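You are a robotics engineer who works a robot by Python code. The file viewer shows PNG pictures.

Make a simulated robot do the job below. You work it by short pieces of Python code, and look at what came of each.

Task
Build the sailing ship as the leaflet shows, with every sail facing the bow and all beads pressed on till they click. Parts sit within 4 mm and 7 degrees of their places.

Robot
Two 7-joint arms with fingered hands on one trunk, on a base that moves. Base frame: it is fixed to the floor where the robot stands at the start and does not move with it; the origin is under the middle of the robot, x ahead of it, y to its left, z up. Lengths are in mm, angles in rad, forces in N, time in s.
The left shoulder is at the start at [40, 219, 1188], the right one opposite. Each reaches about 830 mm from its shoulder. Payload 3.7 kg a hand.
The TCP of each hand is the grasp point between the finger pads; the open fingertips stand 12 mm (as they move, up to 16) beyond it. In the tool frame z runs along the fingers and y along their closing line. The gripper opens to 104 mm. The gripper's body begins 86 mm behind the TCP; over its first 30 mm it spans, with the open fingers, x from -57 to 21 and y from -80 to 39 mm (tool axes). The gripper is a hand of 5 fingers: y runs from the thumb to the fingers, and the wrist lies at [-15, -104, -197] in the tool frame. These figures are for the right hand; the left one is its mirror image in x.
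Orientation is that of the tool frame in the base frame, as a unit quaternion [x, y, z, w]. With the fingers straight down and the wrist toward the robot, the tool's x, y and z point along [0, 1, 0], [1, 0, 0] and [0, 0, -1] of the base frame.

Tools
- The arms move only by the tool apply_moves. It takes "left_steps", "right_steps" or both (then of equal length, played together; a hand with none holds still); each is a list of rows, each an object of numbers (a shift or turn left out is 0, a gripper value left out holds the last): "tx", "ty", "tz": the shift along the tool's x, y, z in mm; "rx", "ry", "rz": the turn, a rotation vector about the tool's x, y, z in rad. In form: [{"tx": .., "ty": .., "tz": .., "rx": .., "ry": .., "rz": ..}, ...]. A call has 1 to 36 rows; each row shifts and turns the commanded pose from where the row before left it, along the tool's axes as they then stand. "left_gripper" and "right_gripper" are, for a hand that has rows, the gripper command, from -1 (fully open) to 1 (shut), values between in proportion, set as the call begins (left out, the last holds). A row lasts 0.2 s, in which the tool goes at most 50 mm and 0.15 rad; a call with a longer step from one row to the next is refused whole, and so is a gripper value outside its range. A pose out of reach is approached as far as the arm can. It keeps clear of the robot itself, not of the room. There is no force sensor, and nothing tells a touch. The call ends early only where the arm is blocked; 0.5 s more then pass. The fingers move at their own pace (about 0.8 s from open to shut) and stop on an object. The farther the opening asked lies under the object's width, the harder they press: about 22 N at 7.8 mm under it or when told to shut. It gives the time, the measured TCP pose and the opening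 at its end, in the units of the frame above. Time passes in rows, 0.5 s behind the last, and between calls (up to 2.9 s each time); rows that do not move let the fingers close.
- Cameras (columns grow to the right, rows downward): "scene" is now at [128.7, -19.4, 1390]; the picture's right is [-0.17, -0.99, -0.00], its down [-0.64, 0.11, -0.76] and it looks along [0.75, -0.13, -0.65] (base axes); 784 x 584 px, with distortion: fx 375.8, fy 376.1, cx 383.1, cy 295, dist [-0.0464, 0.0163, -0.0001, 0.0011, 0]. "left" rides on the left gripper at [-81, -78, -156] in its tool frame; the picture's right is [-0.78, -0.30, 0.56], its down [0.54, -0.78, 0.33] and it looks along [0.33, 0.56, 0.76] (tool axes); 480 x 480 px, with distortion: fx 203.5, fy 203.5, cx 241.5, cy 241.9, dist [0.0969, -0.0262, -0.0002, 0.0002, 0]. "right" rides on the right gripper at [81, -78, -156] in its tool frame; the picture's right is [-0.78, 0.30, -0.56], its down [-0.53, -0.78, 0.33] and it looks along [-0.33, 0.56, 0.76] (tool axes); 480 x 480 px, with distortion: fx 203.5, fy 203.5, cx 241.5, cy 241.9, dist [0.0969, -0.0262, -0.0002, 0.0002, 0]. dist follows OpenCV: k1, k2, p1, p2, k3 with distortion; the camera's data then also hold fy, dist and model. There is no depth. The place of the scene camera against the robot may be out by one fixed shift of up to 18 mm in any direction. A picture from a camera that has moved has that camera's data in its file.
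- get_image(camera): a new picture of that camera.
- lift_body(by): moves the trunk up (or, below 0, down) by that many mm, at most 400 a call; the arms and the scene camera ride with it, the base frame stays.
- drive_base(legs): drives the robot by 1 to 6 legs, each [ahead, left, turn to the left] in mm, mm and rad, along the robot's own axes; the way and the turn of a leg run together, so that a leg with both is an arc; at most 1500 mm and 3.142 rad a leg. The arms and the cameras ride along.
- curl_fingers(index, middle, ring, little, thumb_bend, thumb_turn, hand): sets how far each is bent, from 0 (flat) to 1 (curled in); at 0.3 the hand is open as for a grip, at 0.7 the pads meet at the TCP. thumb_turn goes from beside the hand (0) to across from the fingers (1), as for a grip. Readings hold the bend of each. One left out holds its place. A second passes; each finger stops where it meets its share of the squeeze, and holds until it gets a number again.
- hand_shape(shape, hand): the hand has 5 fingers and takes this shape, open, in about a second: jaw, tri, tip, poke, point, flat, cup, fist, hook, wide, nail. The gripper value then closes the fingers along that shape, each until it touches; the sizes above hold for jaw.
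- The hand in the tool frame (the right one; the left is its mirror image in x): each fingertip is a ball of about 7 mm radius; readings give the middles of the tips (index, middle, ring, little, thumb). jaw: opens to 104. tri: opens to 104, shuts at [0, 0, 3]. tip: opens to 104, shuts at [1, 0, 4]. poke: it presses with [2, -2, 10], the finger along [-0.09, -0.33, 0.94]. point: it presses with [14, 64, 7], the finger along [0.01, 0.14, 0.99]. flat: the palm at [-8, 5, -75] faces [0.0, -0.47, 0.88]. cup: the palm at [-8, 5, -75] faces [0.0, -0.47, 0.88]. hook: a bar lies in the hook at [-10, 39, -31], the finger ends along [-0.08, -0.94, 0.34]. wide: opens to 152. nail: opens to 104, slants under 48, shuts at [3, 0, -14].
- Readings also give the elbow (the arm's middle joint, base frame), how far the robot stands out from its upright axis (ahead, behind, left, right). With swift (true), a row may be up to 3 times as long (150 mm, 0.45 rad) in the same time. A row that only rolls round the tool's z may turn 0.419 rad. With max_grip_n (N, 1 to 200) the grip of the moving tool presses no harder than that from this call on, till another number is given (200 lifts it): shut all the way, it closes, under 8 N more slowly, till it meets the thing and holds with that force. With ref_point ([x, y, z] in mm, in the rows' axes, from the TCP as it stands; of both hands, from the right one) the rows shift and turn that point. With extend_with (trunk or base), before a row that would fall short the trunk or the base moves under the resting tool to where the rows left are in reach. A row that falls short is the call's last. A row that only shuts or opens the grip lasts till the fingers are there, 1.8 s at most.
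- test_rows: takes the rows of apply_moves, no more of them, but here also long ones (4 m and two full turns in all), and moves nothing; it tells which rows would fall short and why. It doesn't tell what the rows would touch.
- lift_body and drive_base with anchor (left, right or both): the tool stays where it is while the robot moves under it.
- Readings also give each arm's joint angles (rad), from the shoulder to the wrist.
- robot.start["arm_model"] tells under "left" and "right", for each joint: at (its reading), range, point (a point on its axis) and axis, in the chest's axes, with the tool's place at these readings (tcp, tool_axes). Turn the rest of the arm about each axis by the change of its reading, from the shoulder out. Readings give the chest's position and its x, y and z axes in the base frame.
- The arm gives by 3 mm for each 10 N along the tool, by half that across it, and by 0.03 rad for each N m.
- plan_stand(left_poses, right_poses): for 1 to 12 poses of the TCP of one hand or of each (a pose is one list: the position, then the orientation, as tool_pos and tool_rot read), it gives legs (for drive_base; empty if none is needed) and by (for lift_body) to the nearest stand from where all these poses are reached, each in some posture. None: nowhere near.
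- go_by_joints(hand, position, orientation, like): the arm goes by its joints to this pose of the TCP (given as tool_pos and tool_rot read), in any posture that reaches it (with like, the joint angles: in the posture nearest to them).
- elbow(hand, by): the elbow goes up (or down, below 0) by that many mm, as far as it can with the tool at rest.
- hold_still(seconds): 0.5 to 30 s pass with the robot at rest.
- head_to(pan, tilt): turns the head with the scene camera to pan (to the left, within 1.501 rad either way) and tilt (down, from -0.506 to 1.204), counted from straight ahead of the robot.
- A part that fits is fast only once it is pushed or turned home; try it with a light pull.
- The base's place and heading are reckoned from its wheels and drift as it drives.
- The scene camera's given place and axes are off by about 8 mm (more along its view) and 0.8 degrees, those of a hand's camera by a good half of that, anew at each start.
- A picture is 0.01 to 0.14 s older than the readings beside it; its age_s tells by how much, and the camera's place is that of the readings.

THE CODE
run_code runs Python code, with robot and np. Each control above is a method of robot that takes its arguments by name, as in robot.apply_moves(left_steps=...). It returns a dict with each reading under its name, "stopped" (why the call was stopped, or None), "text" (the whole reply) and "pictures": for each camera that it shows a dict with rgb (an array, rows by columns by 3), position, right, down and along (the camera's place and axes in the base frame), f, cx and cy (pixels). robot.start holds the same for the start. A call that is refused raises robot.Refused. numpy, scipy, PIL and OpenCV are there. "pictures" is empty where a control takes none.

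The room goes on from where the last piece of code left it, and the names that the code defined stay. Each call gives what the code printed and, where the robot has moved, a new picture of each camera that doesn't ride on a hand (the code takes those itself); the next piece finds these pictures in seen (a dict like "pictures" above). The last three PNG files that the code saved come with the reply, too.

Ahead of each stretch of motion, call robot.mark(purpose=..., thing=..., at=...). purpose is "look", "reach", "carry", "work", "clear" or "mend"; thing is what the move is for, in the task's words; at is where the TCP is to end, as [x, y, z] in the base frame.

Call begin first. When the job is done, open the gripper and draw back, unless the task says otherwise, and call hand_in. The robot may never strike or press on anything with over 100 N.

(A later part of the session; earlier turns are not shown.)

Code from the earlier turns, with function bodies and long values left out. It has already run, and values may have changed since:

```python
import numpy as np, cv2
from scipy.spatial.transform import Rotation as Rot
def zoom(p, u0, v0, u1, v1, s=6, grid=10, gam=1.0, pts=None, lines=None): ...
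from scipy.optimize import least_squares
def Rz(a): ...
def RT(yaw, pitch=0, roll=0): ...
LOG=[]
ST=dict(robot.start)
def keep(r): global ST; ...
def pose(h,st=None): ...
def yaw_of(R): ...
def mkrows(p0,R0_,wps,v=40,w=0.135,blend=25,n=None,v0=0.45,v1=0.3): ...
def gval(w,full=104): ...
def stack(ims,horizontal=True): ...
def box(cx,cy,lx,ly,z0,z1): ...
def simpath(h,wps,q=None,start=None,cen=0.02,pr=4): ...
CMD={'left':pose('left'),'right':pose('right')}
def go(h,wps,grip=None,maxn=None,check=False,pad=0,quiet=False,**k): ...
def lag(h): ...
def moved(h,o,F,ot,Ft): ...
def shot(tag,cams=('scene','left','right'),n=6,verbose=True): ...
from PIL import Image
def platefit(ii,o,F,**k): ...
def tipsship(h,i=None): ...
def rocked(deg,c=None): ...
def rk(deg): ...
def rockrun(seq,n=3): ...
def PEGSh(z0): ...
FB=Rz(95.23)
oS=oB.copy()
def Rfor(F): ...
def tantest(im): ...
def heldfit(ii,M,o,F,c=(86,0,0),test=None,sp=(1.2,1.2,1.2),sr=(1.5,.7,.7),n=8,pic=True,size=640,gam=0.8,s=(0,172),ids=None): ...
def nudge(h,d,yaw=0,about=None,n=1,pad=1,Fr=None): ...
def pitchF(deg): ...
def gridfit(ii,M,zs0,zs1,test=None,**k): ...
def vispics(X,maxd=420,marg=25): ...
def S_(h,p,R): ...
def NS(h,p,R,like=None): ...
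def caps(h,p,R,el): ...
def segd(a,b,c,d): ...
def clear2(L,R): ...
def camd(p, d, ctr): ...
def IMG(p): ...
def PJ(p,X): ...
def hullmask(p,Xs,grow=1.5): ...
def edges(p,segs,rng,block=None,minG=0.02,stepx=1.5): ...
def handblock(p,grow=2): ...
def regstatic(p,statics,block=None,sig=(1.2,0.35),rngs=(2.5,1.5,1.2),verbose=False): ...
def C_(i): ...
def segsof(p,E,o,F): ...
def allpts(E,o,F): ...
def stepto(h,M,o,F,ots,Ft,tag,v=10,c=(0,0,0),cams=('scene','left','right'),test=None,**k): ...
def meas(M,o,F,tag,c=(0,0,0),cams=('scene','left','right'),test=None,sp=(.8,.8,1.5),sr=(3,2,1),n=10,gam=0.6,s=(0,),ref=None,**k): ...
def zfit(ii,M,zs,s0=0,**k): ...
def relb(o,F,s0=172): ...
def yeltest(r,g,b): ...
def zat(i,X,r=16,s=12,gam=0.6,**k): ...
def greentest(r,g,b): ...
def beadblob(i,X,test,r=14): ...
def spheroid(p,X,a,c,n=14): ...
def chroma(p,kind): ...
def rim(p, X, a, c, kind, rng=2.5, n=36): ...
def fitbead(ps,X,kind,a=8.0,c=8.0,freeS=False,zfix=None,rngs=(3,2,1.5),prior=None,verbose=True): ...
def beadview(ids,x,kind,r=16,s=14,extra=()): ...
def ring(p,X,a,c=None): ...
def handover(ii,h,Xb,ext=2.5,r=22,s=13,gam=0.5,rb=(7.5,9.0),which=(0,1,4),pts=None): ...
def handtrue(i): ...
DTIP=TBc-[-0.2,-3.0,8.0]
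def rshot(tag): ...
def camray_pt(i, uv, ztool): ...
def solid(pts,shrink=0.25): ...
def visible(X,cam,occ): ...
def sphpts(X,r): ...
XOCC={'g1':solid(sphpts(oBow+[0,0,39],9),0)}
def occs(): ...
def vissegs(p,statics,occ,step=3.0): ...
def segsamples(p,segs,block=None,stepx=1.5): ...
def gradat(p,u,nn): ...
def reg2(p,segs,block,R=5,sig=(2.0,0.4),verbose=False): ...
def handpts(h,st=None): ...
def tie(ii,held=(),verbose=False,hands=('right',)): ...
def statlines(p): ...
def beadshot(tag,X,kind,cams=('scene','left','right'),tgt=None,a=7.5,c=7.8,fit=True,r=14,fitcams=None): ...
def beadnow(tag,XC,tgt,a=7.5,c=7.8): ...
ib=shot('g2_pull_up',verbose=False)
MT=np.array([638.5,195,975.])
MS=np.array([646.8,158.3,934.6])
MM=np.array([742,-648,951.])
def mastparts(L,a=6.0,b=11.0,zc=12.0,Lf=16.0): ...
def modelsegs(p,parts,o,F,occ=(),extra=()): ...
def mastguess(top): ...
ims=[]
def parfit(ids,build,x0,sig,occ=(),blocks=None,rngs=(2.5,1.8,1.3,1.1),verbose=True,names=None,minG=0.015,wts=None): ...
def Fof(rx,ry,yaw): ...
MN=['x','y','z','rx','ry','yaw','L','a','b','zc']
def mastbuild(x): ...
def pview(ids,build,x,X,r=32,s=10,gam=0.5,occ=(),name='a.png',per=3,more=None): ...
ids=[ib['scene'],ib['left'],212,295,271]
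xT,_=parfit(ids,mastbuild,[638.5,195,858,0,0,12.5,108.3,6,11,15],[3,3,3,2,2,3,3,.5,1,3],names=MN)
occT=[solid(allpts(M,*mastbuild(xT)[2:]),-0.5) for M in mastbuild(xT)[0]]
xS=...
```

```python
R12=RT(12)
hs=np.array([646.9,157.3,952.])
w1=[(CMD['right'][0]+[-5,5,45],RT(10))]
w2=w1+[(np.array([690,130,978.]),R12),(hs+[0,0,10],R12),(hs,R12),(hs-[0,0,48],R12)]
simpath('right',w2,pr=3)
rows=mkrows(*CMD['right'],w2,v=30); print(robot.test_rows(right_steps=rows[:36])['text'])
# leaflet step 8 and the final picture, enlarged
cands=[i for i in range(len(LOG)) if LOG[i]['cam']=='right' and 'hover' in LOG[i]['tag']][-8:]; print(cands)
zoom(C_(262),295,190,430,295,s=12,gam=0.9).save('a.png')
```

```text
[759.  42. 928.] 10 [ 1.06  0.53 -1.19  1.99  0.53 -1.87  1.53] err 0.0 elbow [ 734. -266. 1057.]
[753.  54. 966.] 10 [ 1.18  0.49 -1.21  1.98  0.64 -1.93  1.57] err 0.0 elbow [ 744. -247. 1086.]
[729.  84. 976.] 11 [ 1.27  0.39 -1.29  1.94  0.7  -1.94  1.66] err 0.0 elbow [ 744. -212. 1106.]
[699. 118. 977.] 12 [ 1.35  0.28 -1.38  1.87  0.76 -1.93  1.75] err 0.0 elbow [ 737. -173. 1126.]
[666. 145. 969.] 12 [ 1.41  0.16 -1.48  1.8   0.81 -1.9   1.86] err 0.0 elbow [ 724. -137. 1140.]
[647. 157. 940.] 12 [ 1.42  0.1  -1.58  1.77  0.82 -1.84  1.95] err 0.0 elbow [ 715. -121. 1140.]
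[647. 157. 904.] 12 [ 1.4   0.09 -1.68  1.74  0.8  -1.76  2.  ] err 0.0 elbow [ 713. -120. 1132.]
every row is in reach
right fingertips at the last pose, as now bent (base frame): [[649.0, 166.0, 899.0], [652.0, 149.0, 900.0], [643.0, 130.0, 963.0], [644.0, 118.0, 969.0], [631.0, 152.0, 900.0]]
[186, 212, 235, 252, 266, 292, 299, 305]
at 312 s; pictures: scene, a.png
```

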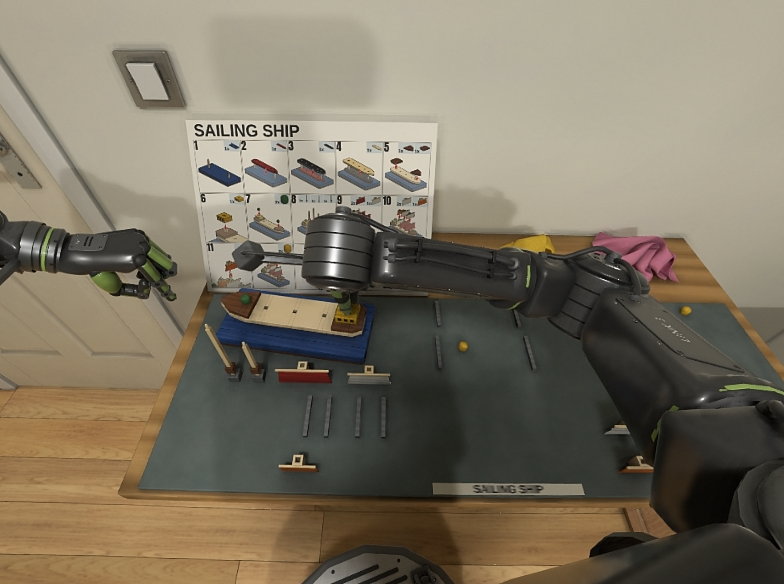

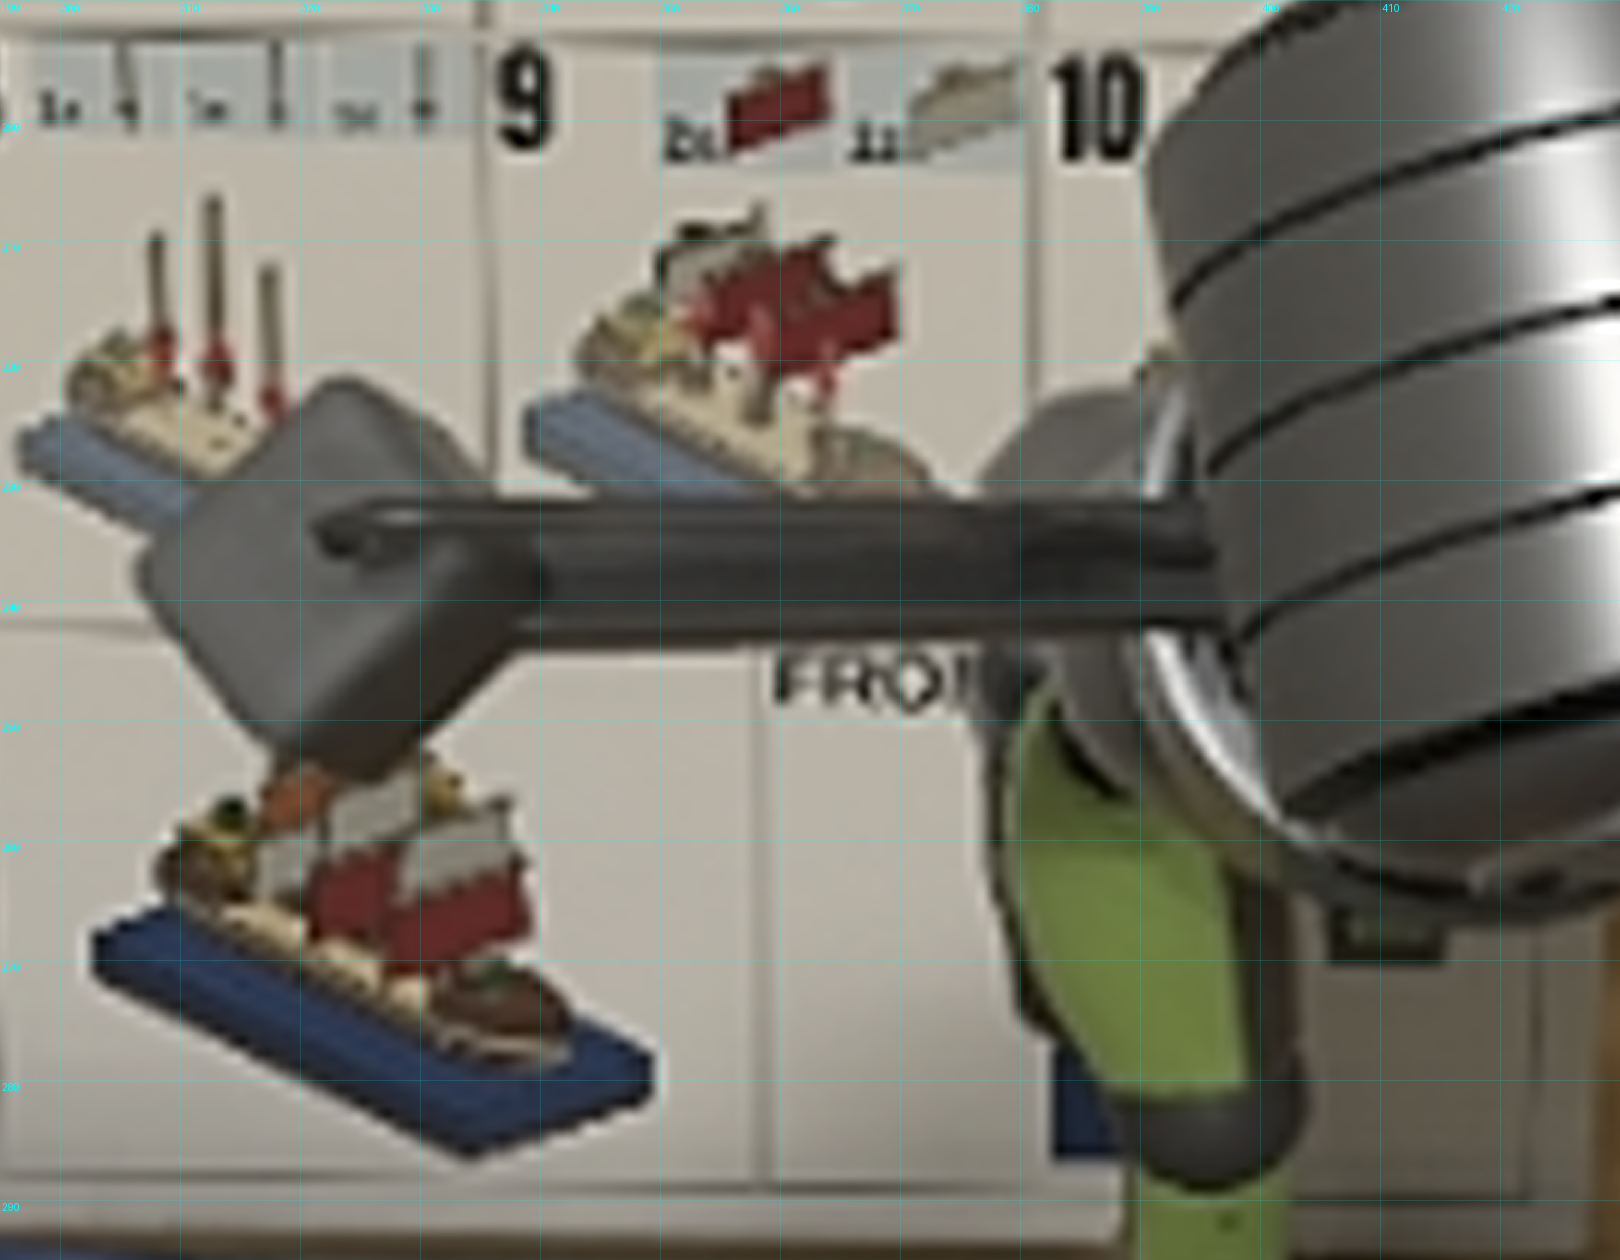

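```python
robot.mark(purpose='reach',thing='short mast',at=[646.9,157.3,905.0])
hs=np.array([648.5,158.3,955.])
go('right',[(CMD['right'][0]+[-2,2,30],RT(10)),(np.array([700,115,972.]),R12),(hs,R12)],grip=gval(30),v=32)
keep(robot.hand_shape(shape='tip',hand='right')); print(ST['right_fingertips'])
lag('right')
ii=shot('ms_hover',verbose=False); tie(ii,verbose=True)
xS2,_=parfit([ii['scene'],ii['right'],295,271],mastbuild,xS,[2,2,2,1,1,3,2,0,0,0],occ=occT,names=MN)
pview([ii['scene'],ii['left'],ii['right']],mastbuild,xS2,np.array([647,157,895.]),r=[40,50,64],s=None,occ=occT)
Image.fromarray(np.asarray(C_(ii['right'])['rgb']).astype('uint8')).resize((960,960)).save('b.png')
```

```text
right t 313.9 at [645.4 157.6 955.1] yaw 12.0 meas-cmd [-3.1 -0.7  0.1] deg [-0.14 -0.18  0.02] w 28.5 q [ 1.52  0.09 -1.62  1.78  0.92 -1.82  1.99]
[[0.9, 56.8, 3.1], [-9.0, -3.4, -41.9], [-24.8, -6.5, -54.7], [-35.7, -7.8, -62.3], [0.1, -59.5, 2.1]]
right t 314.8 at [645.6 157.5 955.2] yaw 12.1 meas-cmd [-2.9 -0.8  0.2] deg [-0.06 -0.25  0.09] w 98.1 q [ 1.52  0.09 -1.62  1.78  0.92 -1.82  1.99]
reg2 scene shift [-0.5  0. ] n 340 d [ 0.92  0.15 -0.4  -0.29 -0.11  0.21] med 0.21
reg2 left shift [0.  0.5] n 214 d [ 1.87 -4.61 -1.14 -0.01  0.22  0.25] med 0.27
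reg2 right shift [-1. -1.] n 188 d [-0.65 -1.31  0.91 -0.62  0.04  0.5 ] med 0.21
fit x=646.85(0.05) y=156.24(0.14) z=854.83(0.20) rx=-0.08(0.19) ry=-0.01(0.09) yaw=12.29(0.52) L=70.41(0.33) n [64, 55, 149, 152] score 304
at 315 s; pictures: scene, a.png, b.png
```

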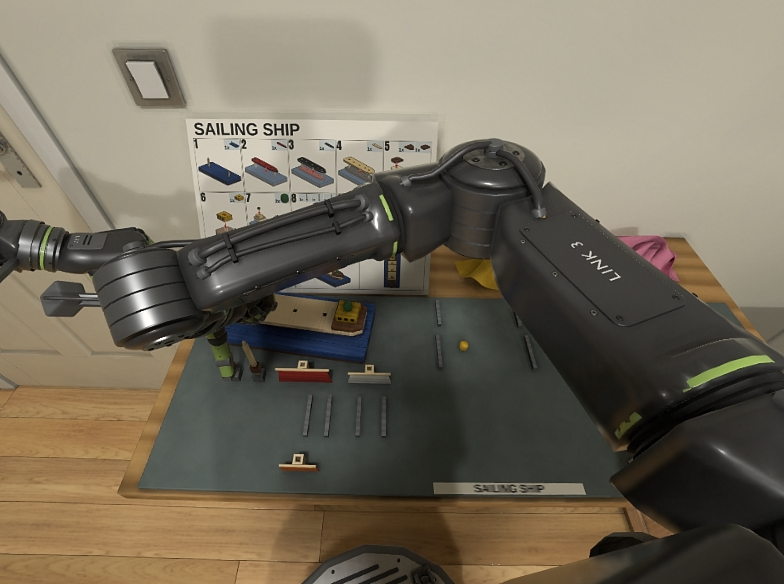

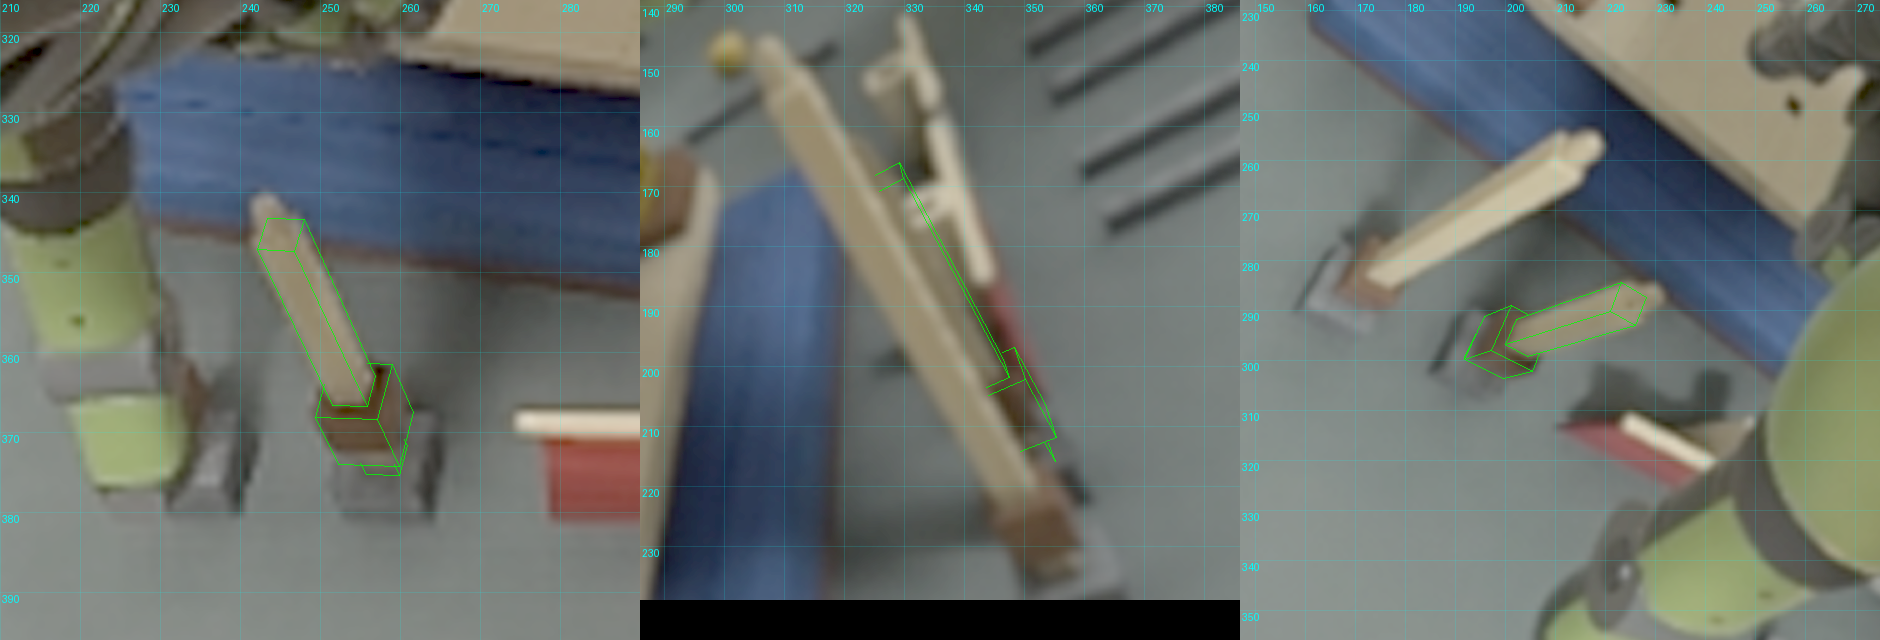

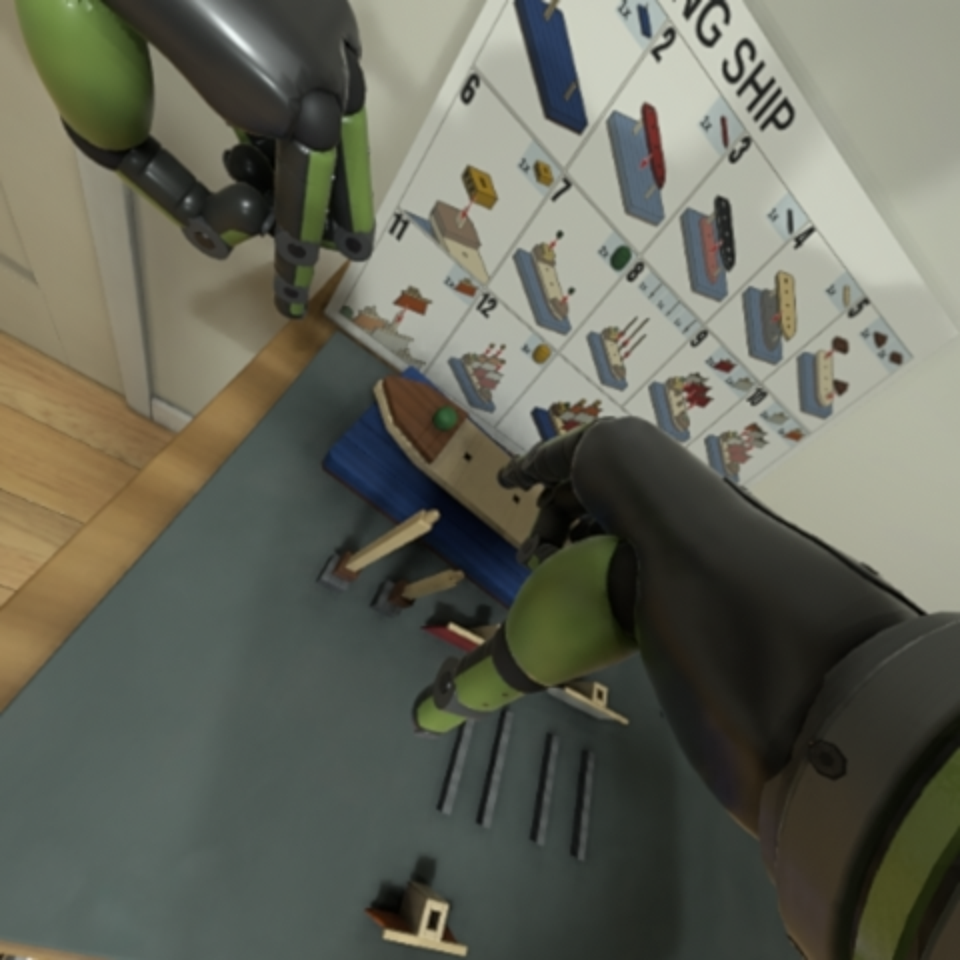

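```python
TP=np.array([0.8,-0.3,3.5])+DTIP   # pinch point of the tip shape in the camera-tied hand frame
ph_,Rh=handtrue(ii['right']); G=np.array([646.85,156.7,910.]); d=G-Rh@TP-ph_; print(d,yaw_of(Rh))
c,Q=CMD['right']
go('right',[(c+d*[1,1,0.25],Q),(c+d,Q)],grip=gval(22),maxn=8,v=12,blend=1,pad=1)
print(ST['right_fingertips'])
ii=shot('ms_down',verbose=False); tie(ii,verbose=True)
def hblocks(ids,h='right',grow=1): return [handblock(C_(i))|fingermask(i,h,grow) for i in ids]
def fingermask(i,h='right',grow=1):
    p=C_(i); st=LOG[i]['st']; m=np.zeros(p['rgb'].shape[:2],bool)
    ph_,Rh=(handtrue(i) if LOG[i]['cam']==h else pose(h,st))
    T=np.array(st[h+'_fingertips'],float)+DTIP
    for k,t in enumerate(T):
        if t[2]>-25:
            root=t+[0,22*(1 if k<4 else -1),-40]
            m|=hullmask(p,np.vstack([sphpts(ph_+Rh@t,8.5),sphpts(ph_+Rh@root,11)]),grow)
    return m
ids=[ii['scene'],ii['right']]
xS3,_=parfit(ids,mastbuild,xS,[1.5,1.5,1,0.3,0.3,2,0.5,0,0,0],occ=occT,names=MN,blocks=hblocks(ids))
ph_,Rh=handtrue(ii['right']); o,F=mastbuild(xS3)[2:]; Gm=o+F@[0,0,910-o[2]]; print('mast in hand',np.round(Rh.T@(Gm-ph_),2),'want',TP)
tips=[ph_+Rh@(np.array(ST['right_fingertips'][k])+DTIP) for k in (0,4)]
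pview([ii['scene'],ii['left'],ii['right']],mastbuild,xS3,np.array([647,157,900.]),r=[32,40,40],s=None,occ=occT,more=lambda p:[ring(p,t,7) for t in tips]);
```

```text
[ -0.55879256  -0.34310446 -43.50784104] 12.539139780354844
right t 316.7 at [645.8 157.7 911.1] yaw 12.1 meas-cmd [-2.1 -0.3 -0.4] deg [-0.06 -0.25  0.09] w 23.4 q [ 1.44  0.09 -1.69  1.75  0.84 -1.77  2.02]
[[0.6, 15.5, 3.2], [-8.9, -4.1, -47.7], [-24.4, -6.5, -56.3], [-35.7, -7.8, -62.3], [0.1, -17.1, 2.6]]
reg2 scene shift [-0.5  0.5] n 303 d [ 0.38  0.03 -0.22 -0.16 -0.1   0.07] med 0.26
reg2 left shift [ 0.  -0.5] n 225 d [ 1.81 -3.94 -0.73  0.03  0.2   0.16] med 0.25
reg2 right shift [-1.  -1.5] n 209 d [ 0.39 -1.34  0.23 -0.45  0.14  0.18] med 0.20
fit x=646.59(0.15) y=156.91(0.12) z=855.53(0.31) rx=-0.32(0.16) ry=0.11(0.19) yaw=14.56(1.10) L=70.29(0.47) n [52, 79] score 106
mast in hand [2.93 0.7  1.24] want [2.09830809 0.97814737 3.5       ]
at 317 s; pictures: scene, a.png
```

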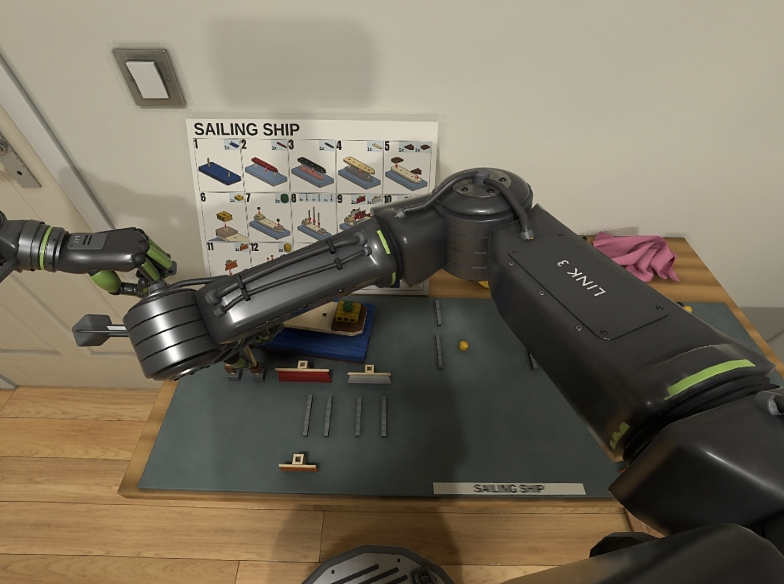

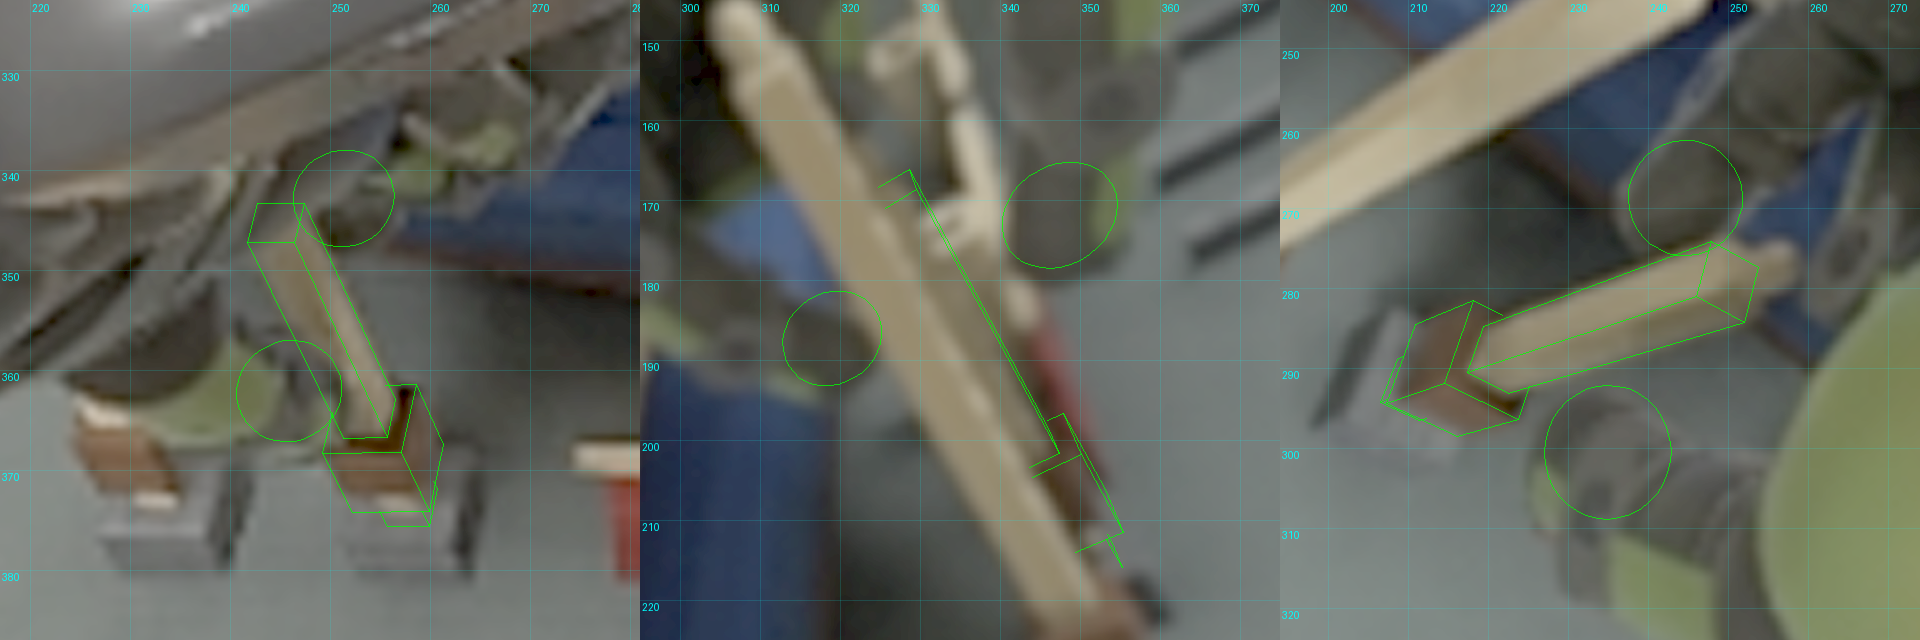

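```python
c,Q=CMD['right']
go('right',[(c+Q@np.array([0.8,0,0]),Q)],n=1,grip=1,maxn=8,pad=4)
print(ST['right_fingertips'])
i1=rshot('ms_closed')
robot.mark(purpose='carry',thing='short mast',at=(oS+FB@[40,0,75]).tolist())
c,Q=CMD['right']
go('right',[(c+[0,0,30],Q)],n=4,blend=1,pad=1)
print(ST['right_fingertips'])
ii=shot('ms_up',verbose=False); tie(ii,verbose=True)
LF=21.0
def mastbuild2(x): 
    P=mastparts(x[6],x[7],x[8],x[9],Lf=x[10]); return list(P.values()),[],np.array(x[:3]),Fof(*x[3:6])
x0=np.r_[xS3[:2],xS3[2]+1+30,0,0,12.5,69.5,6.3,11.4,16.5,20.]
tips=lambda i:[handtrue(i)[0]+handtrue(i)[1]@(np.array(LOG[i]['st']['right_fingertips'][k])+DTIP) for k in (0,4)]
im=pview([ii['scene'],ii['left'],ii['right']],mastbuild2,x0,x0[:3]+[0,0,20],r=[32,40,40],s=None,occ=occT,more=lambda p:[ring(p,t,7) for t in tips(ii['right'])],name=None)
stack([im,stack([zat(i,x0[:3]+[0,0,20],r=r_,s=320//r_,gam=0.5) for i,r_ in zip(ii.values(),(32,40,40))])],horizontal=False).save('a.png')
```

```text
right t 318.6 at [645.  157.4 910. ] yaw 12.1 meas-cmd [-2.8 -1.3 -1.5] deg [-0.14 -0.18  0.09] w 4.0 q [ 1.44  0.09 -1.69  1.75  0.84 -1.77  2.02]
[[1.8, 6.7, 4.1], [-9.3, -3.7, -56.1], [-24.9, -7.1, -62.6], [-36.2, -7.1, -67.9], [-0.5, -8.1, 2.8]]
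right t 319.7 at [645.7 157.2 940.5] yaw 12.1 meas-cmd [-2.1 -1.5 -1. ] deg [-0.06 -0.25  0.09] w 3.2 q [ 1.49  0.09 -1.65  1.77  0.89 -1.8   2.  ]
[[2.6, 8.8, 4.3], [-8.5, -2.9, -58.2], [-25.0, -3.8, -66.1], [-36.9, -6.0, -70.2], [-0.5, -8.1, 2.8]]
reg2 scene shift [-0.5  0.5] n 325 d [ 0.57  0.13 -0.18 -0.25 -0.12  0.17] med 0.24
reg2 left shift [ 0.  -0.5] n 209 d [ 1.18 -1.29 -1.33 -0.17  0.23  0.28] med 0.29
reg2 right shift [-1. -1.] n 201 d [-0.64 -1.4   0.7  -0.7   0.03  0.5 ] med 0.24
at 320 s; pictures: scene, a.png
```

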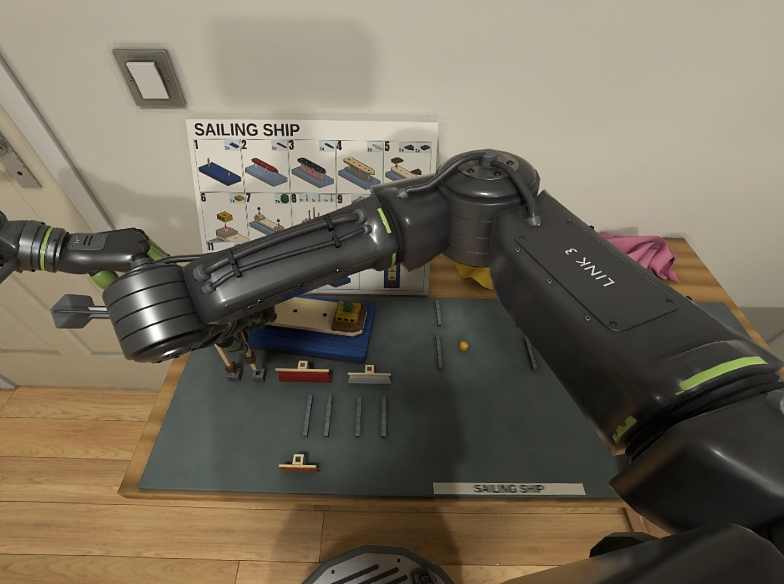

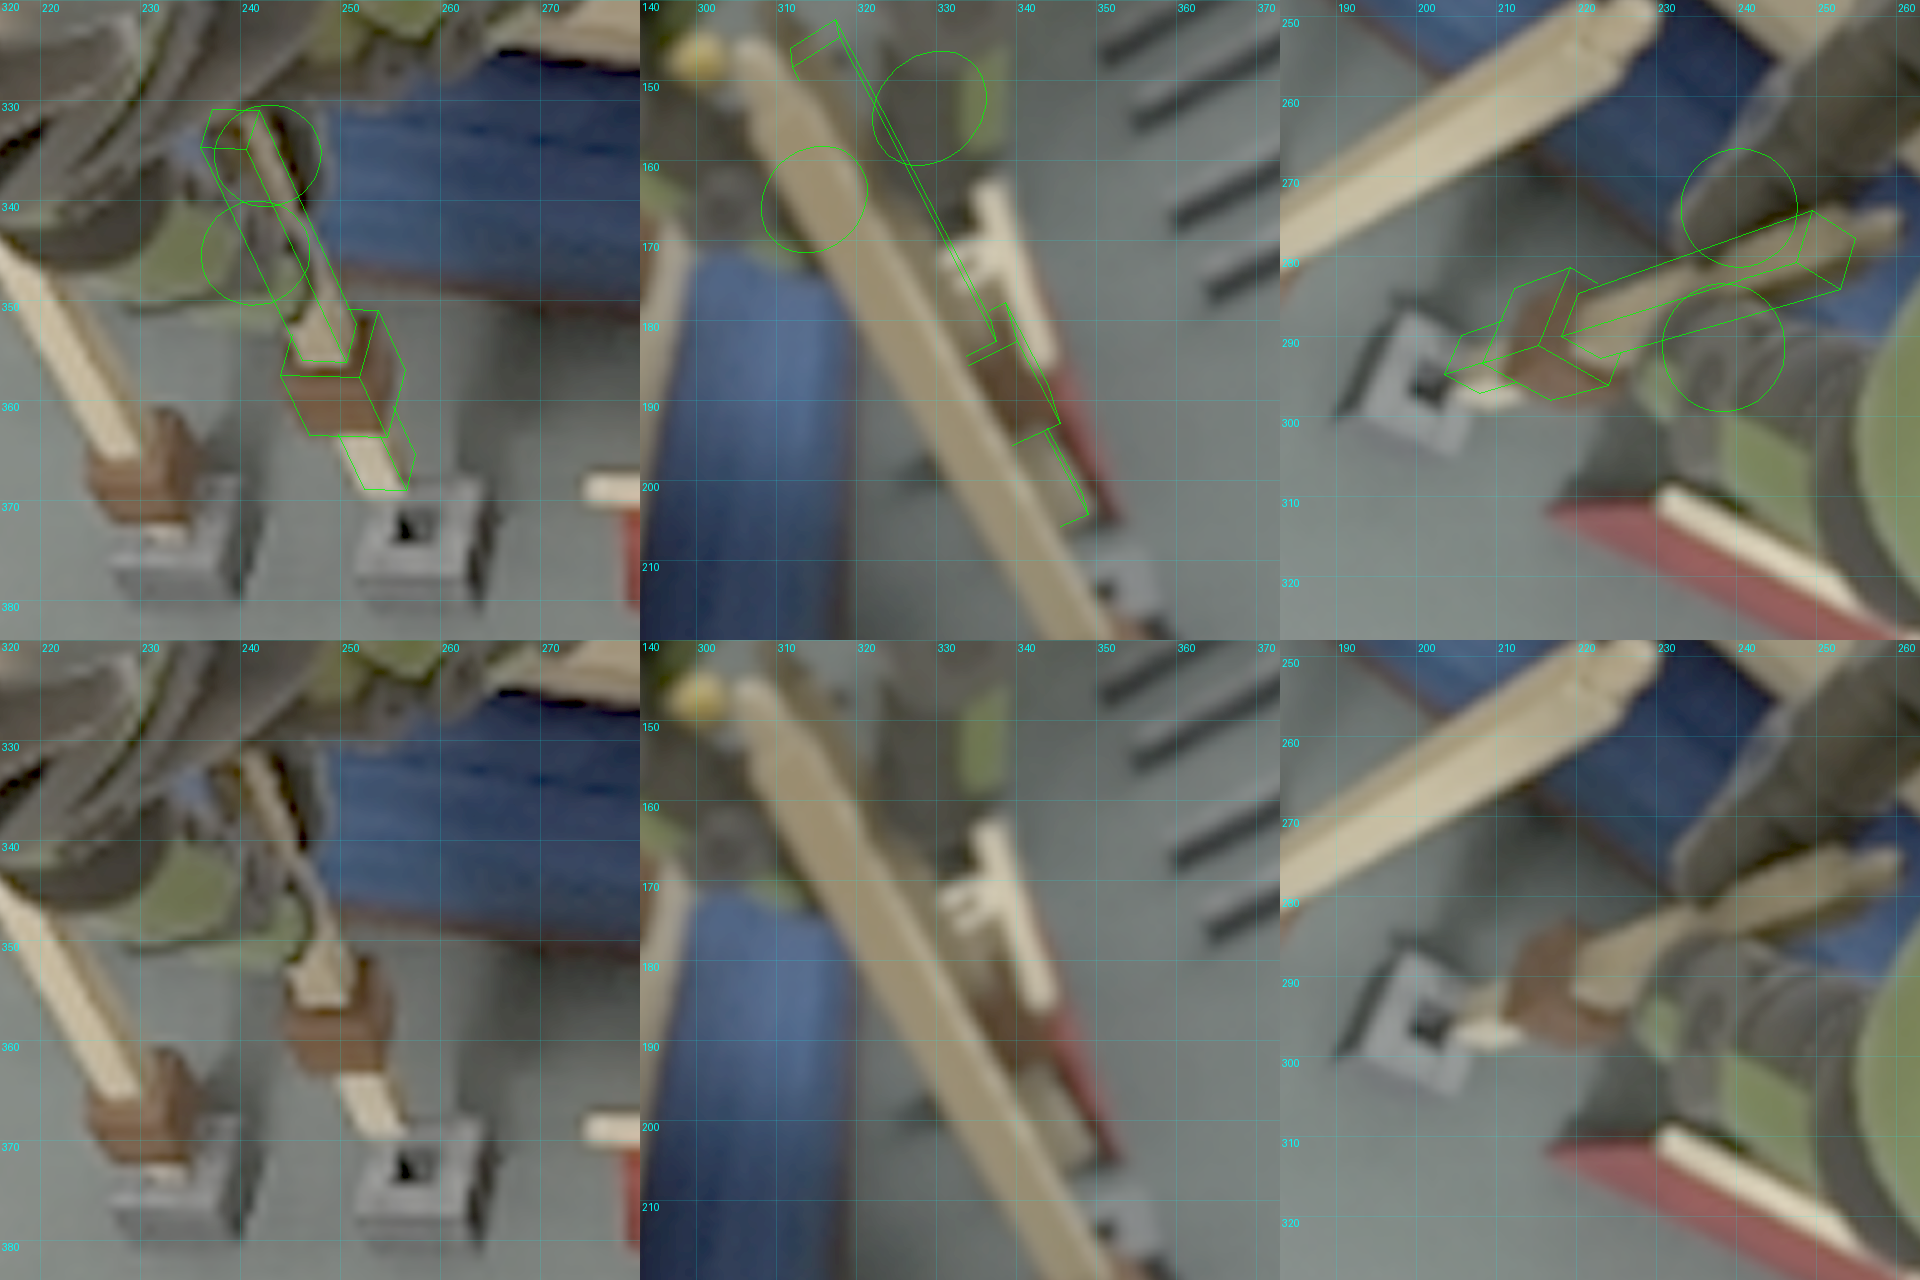

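```python
MN2=MN+['Lf']
def parbest(ids,build,x0,sig,spread,n=8,seed=0,**k):
    rg=np.random.default_rng(seed); rs=[]; v=k.pop('verbose',True); rn=k.pop('rngs',(2.5,1.8,1.3,1.1))
    for j in range(n):
        try: rs.append(parfit(ids,build,np.array(x0)+(j>0)*rg.normal(size=len(x0))*spread,sig,verbose=False,rngs=rn,**k))
        except Exception as e: print('x',e)
    rs.sort(key=lambda r:-r[1]); 
    if v: print([round(r[1]) for r in rs])
    return parfit(ids,build,rs[0][0],sig,rngs=(1.3,1.1),verbose=v,**k)[0]
ids=list(ii.values())
x0[0]-=1.5; x0[4]=1.5
xm=parbest(ids,mastbuild2,x0,[3,3,2,3,3,6,1,0,0,1,3],np.array([1,1,.7,1,1,3,0,0,0,0,1]),occ=occT,blocks=hblocks(ids,grow=0),names=MN2,n=6)
im=pview(ids,mastbuild2,xm,xm[:3]+[0,0,20],r=[32,40,40],s=None,occ=occT)
```

```text
[118, 117, 101, 100, 97, 81]
fit x=644.51(0.09) y=155.73(0.10) z=890.79(0.28) rx=-0.82(0.21) ry=2.71(0.19) yaw=17.94(1.32) L=68.14(0.43) zc=13.20(0.37) Lf=24.59(0.55) n [58, 43, 69] score 122
at 320 s; pictures: a.png
```

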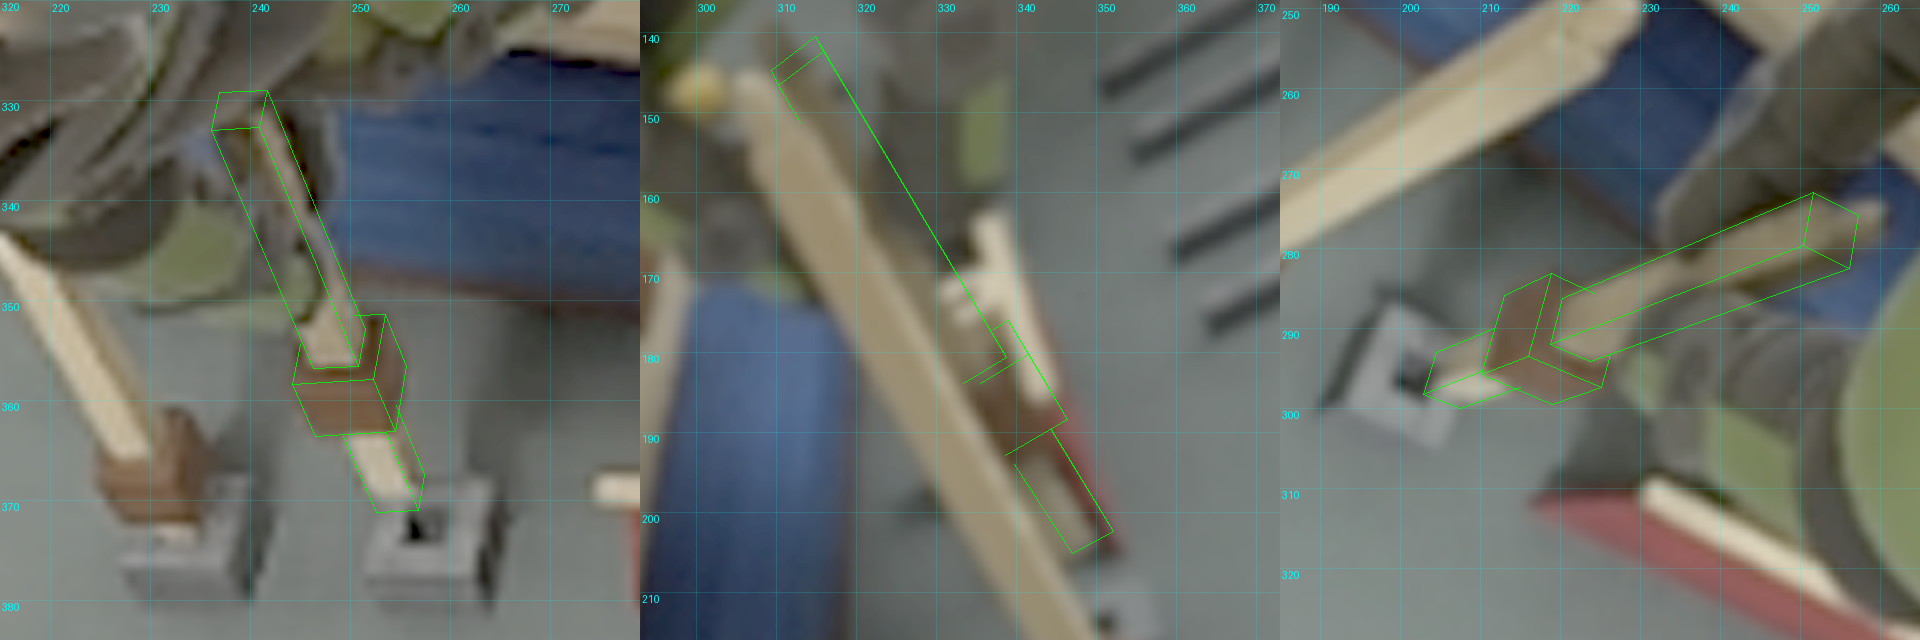

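```python
F0=Fof(-0.6,2.3,14.5); foot0=np.array([644.6,155.8,889.5])+F0@[0,0,-22]
FM=Rz(5.23)
def holeat(s,h=24): return oS+FB@[s-0.15,-0.1,h]
pT,RTt=moved('right',foot0,F0,holeat(40,36),FM)
c,Q=CMD['right']
mid=(c+[0,0,36]+0.15*(pT-c)*[1,1,0],Q)
go('right',[mid,(pT+[-12,8,12],RTt),(pT,RTt)],v=24,pad=1,check=True)
ii=shot('ms_hover_deck',verbose=False)
oc=holeat(40,36+22)
mp=lambda o,F,L: np.vstack([allpts(M,o,F) for M in mastparts(L,Lf=22).values()])
tie(ii,[mp(oc,FM,70)],verbose=True)
ids=list(ii.values())
x0=np.r_[oc,0,0,5.2,68.5,6.2,11.3,14.5,22.]
im=pview(ids,mastbuild2,x0,oc+[0,0,0],r=[32,40,40],s=None,occ=occs(),name=None,more=statlines)
stack([im,stack([zat(i,oc,r=r_,s=320//r_,gam=0.7) for i,r_ in zip(ids,(32,40,40))])],horizontal=False).save('a.png')
```

```text
right t 322.0 at [755.   83.6 969.8] yaw 3.1 meas-cmd [-2.8 -0.8  0.1] deg [-0.01 -0.22  0.35] w 3.1 q [ 1.6   0.4  -1.68  1.87  0.92 -1.74  1.96]
reg2 scene shift [-1.  0.] n 490 d [ 1.11  0.06 -0.3  -0.36 -0.14  0.31] med 0.22
reg2 left shift [0.  0.5] n 243 d [ 1.36 -3.53 -0.41 -0.26  0.4   0.27] med 0.21
reg2 right shift [-1.  0.] n 535 d [ 0.9  -1.97 -0.99 -0.06  0.11  0.69] med 0.25
at 322 s; pictures: scene, a.png
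```

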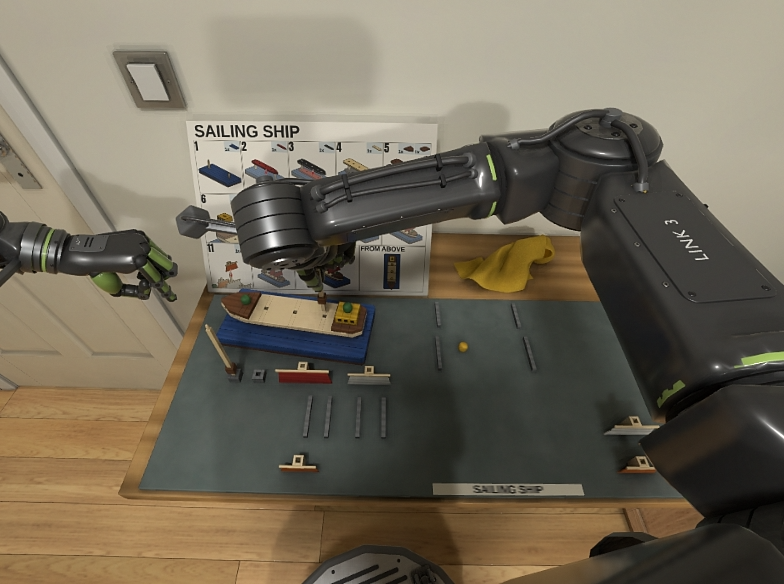

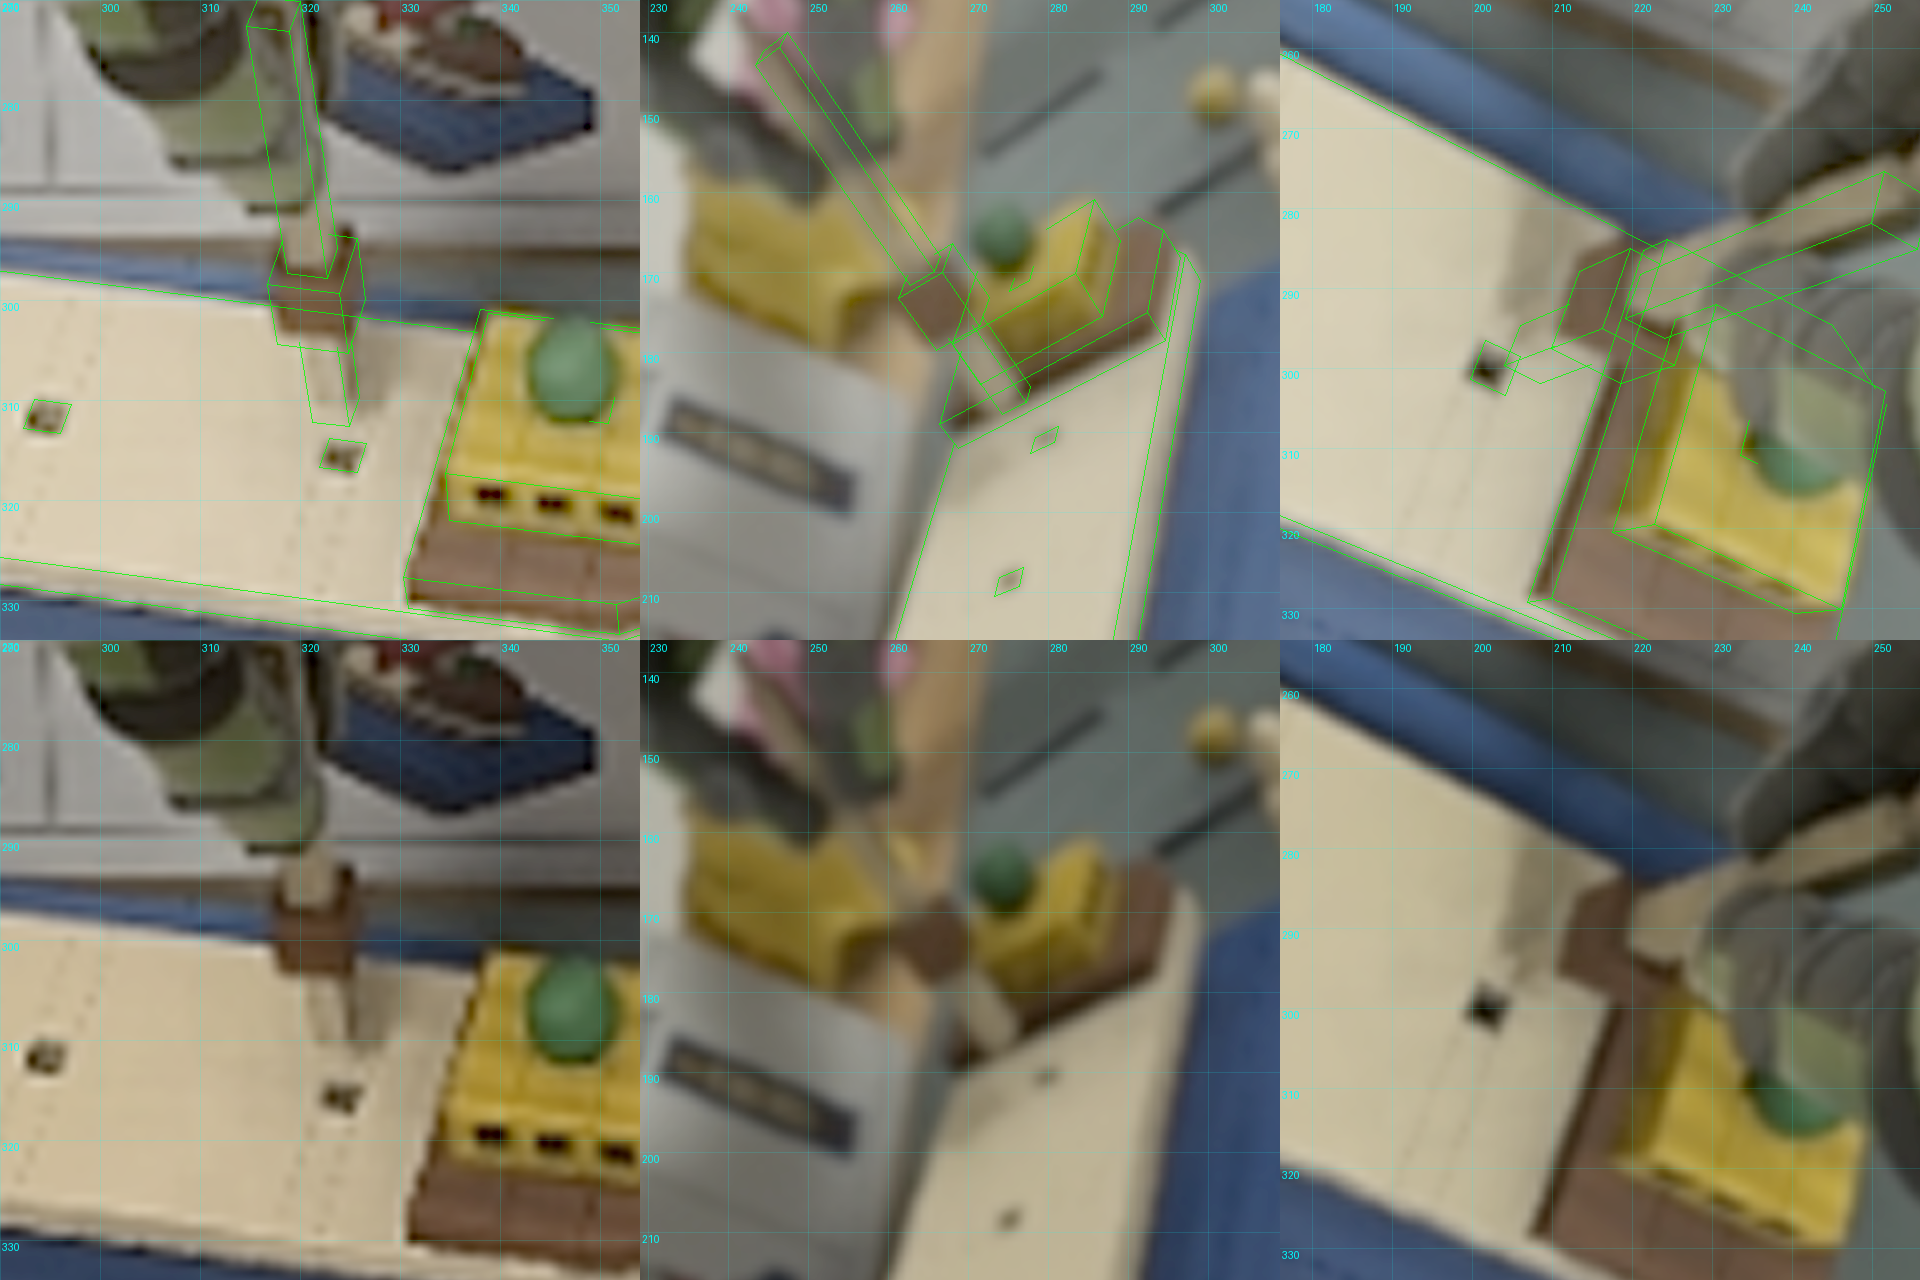

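```python
x0=np.r_[oc+[1,-0.5,1],0,0,5.2,68.5,6.2,11.3,14.,21.]
bl=hblocks(ids,grow=0)
xm=parbest(ids,mastbuild2,x0,[3,3,3,2,2,5,2,0.3,0.5,2,2],np.array([1,1,1,.7,.7,2,0,0,0,.5,1]),occ=occs(),blocks=bl,names=MN2,n=8,minG=0.012)
def mastrel(x,s):
    o,F=np.array(x[:3]),Fof(*x[3:6]); foot=o+F@[0,0,-x[10]]; ax=FB.T@F[:,2]
    print('foot - hole',np.round(FB.T@(foot-holeat(s)),2),'lean s %.2f w %.2f deg'%(np.degrees(ax[0]),np.degrees(ax[1])),'yaw %.1f'%(x[5]-5.23)); return foot,F
mastrel(xm,40)
im=pview(ids,mastbuild2,xm,xm[:3]+[0,0,-5],r=[20,20,20],s=None,occ=occs(),name=None,more=statlines)
stack([im,stack([zat(i,xm[:3]+[0,0,-5],r=20,s=16,gam=0.9) for i in ids])],horizontal=False).save('a.png')
```

```text
[129, 128, 122, 121, 120, 119, 115, 92]
fit x=758.25(0.14) y=83.46(0.12) z=918.96(0.33) rx=1.34(0.28) ry=0.61(0.32) yaw=15.72(1.40) L=69.65(0.55) a=6.38(0.11) b=11.75(0.19) zc=12.42(0.42) Lf=20.60(0.73) n [52, 57, 79] score 128
foot - hole [ 1.62 -1.84 14.77] lean s -1.39 w -0.48 deg yaw 10.5
at 322 s; pictures: a.png
```

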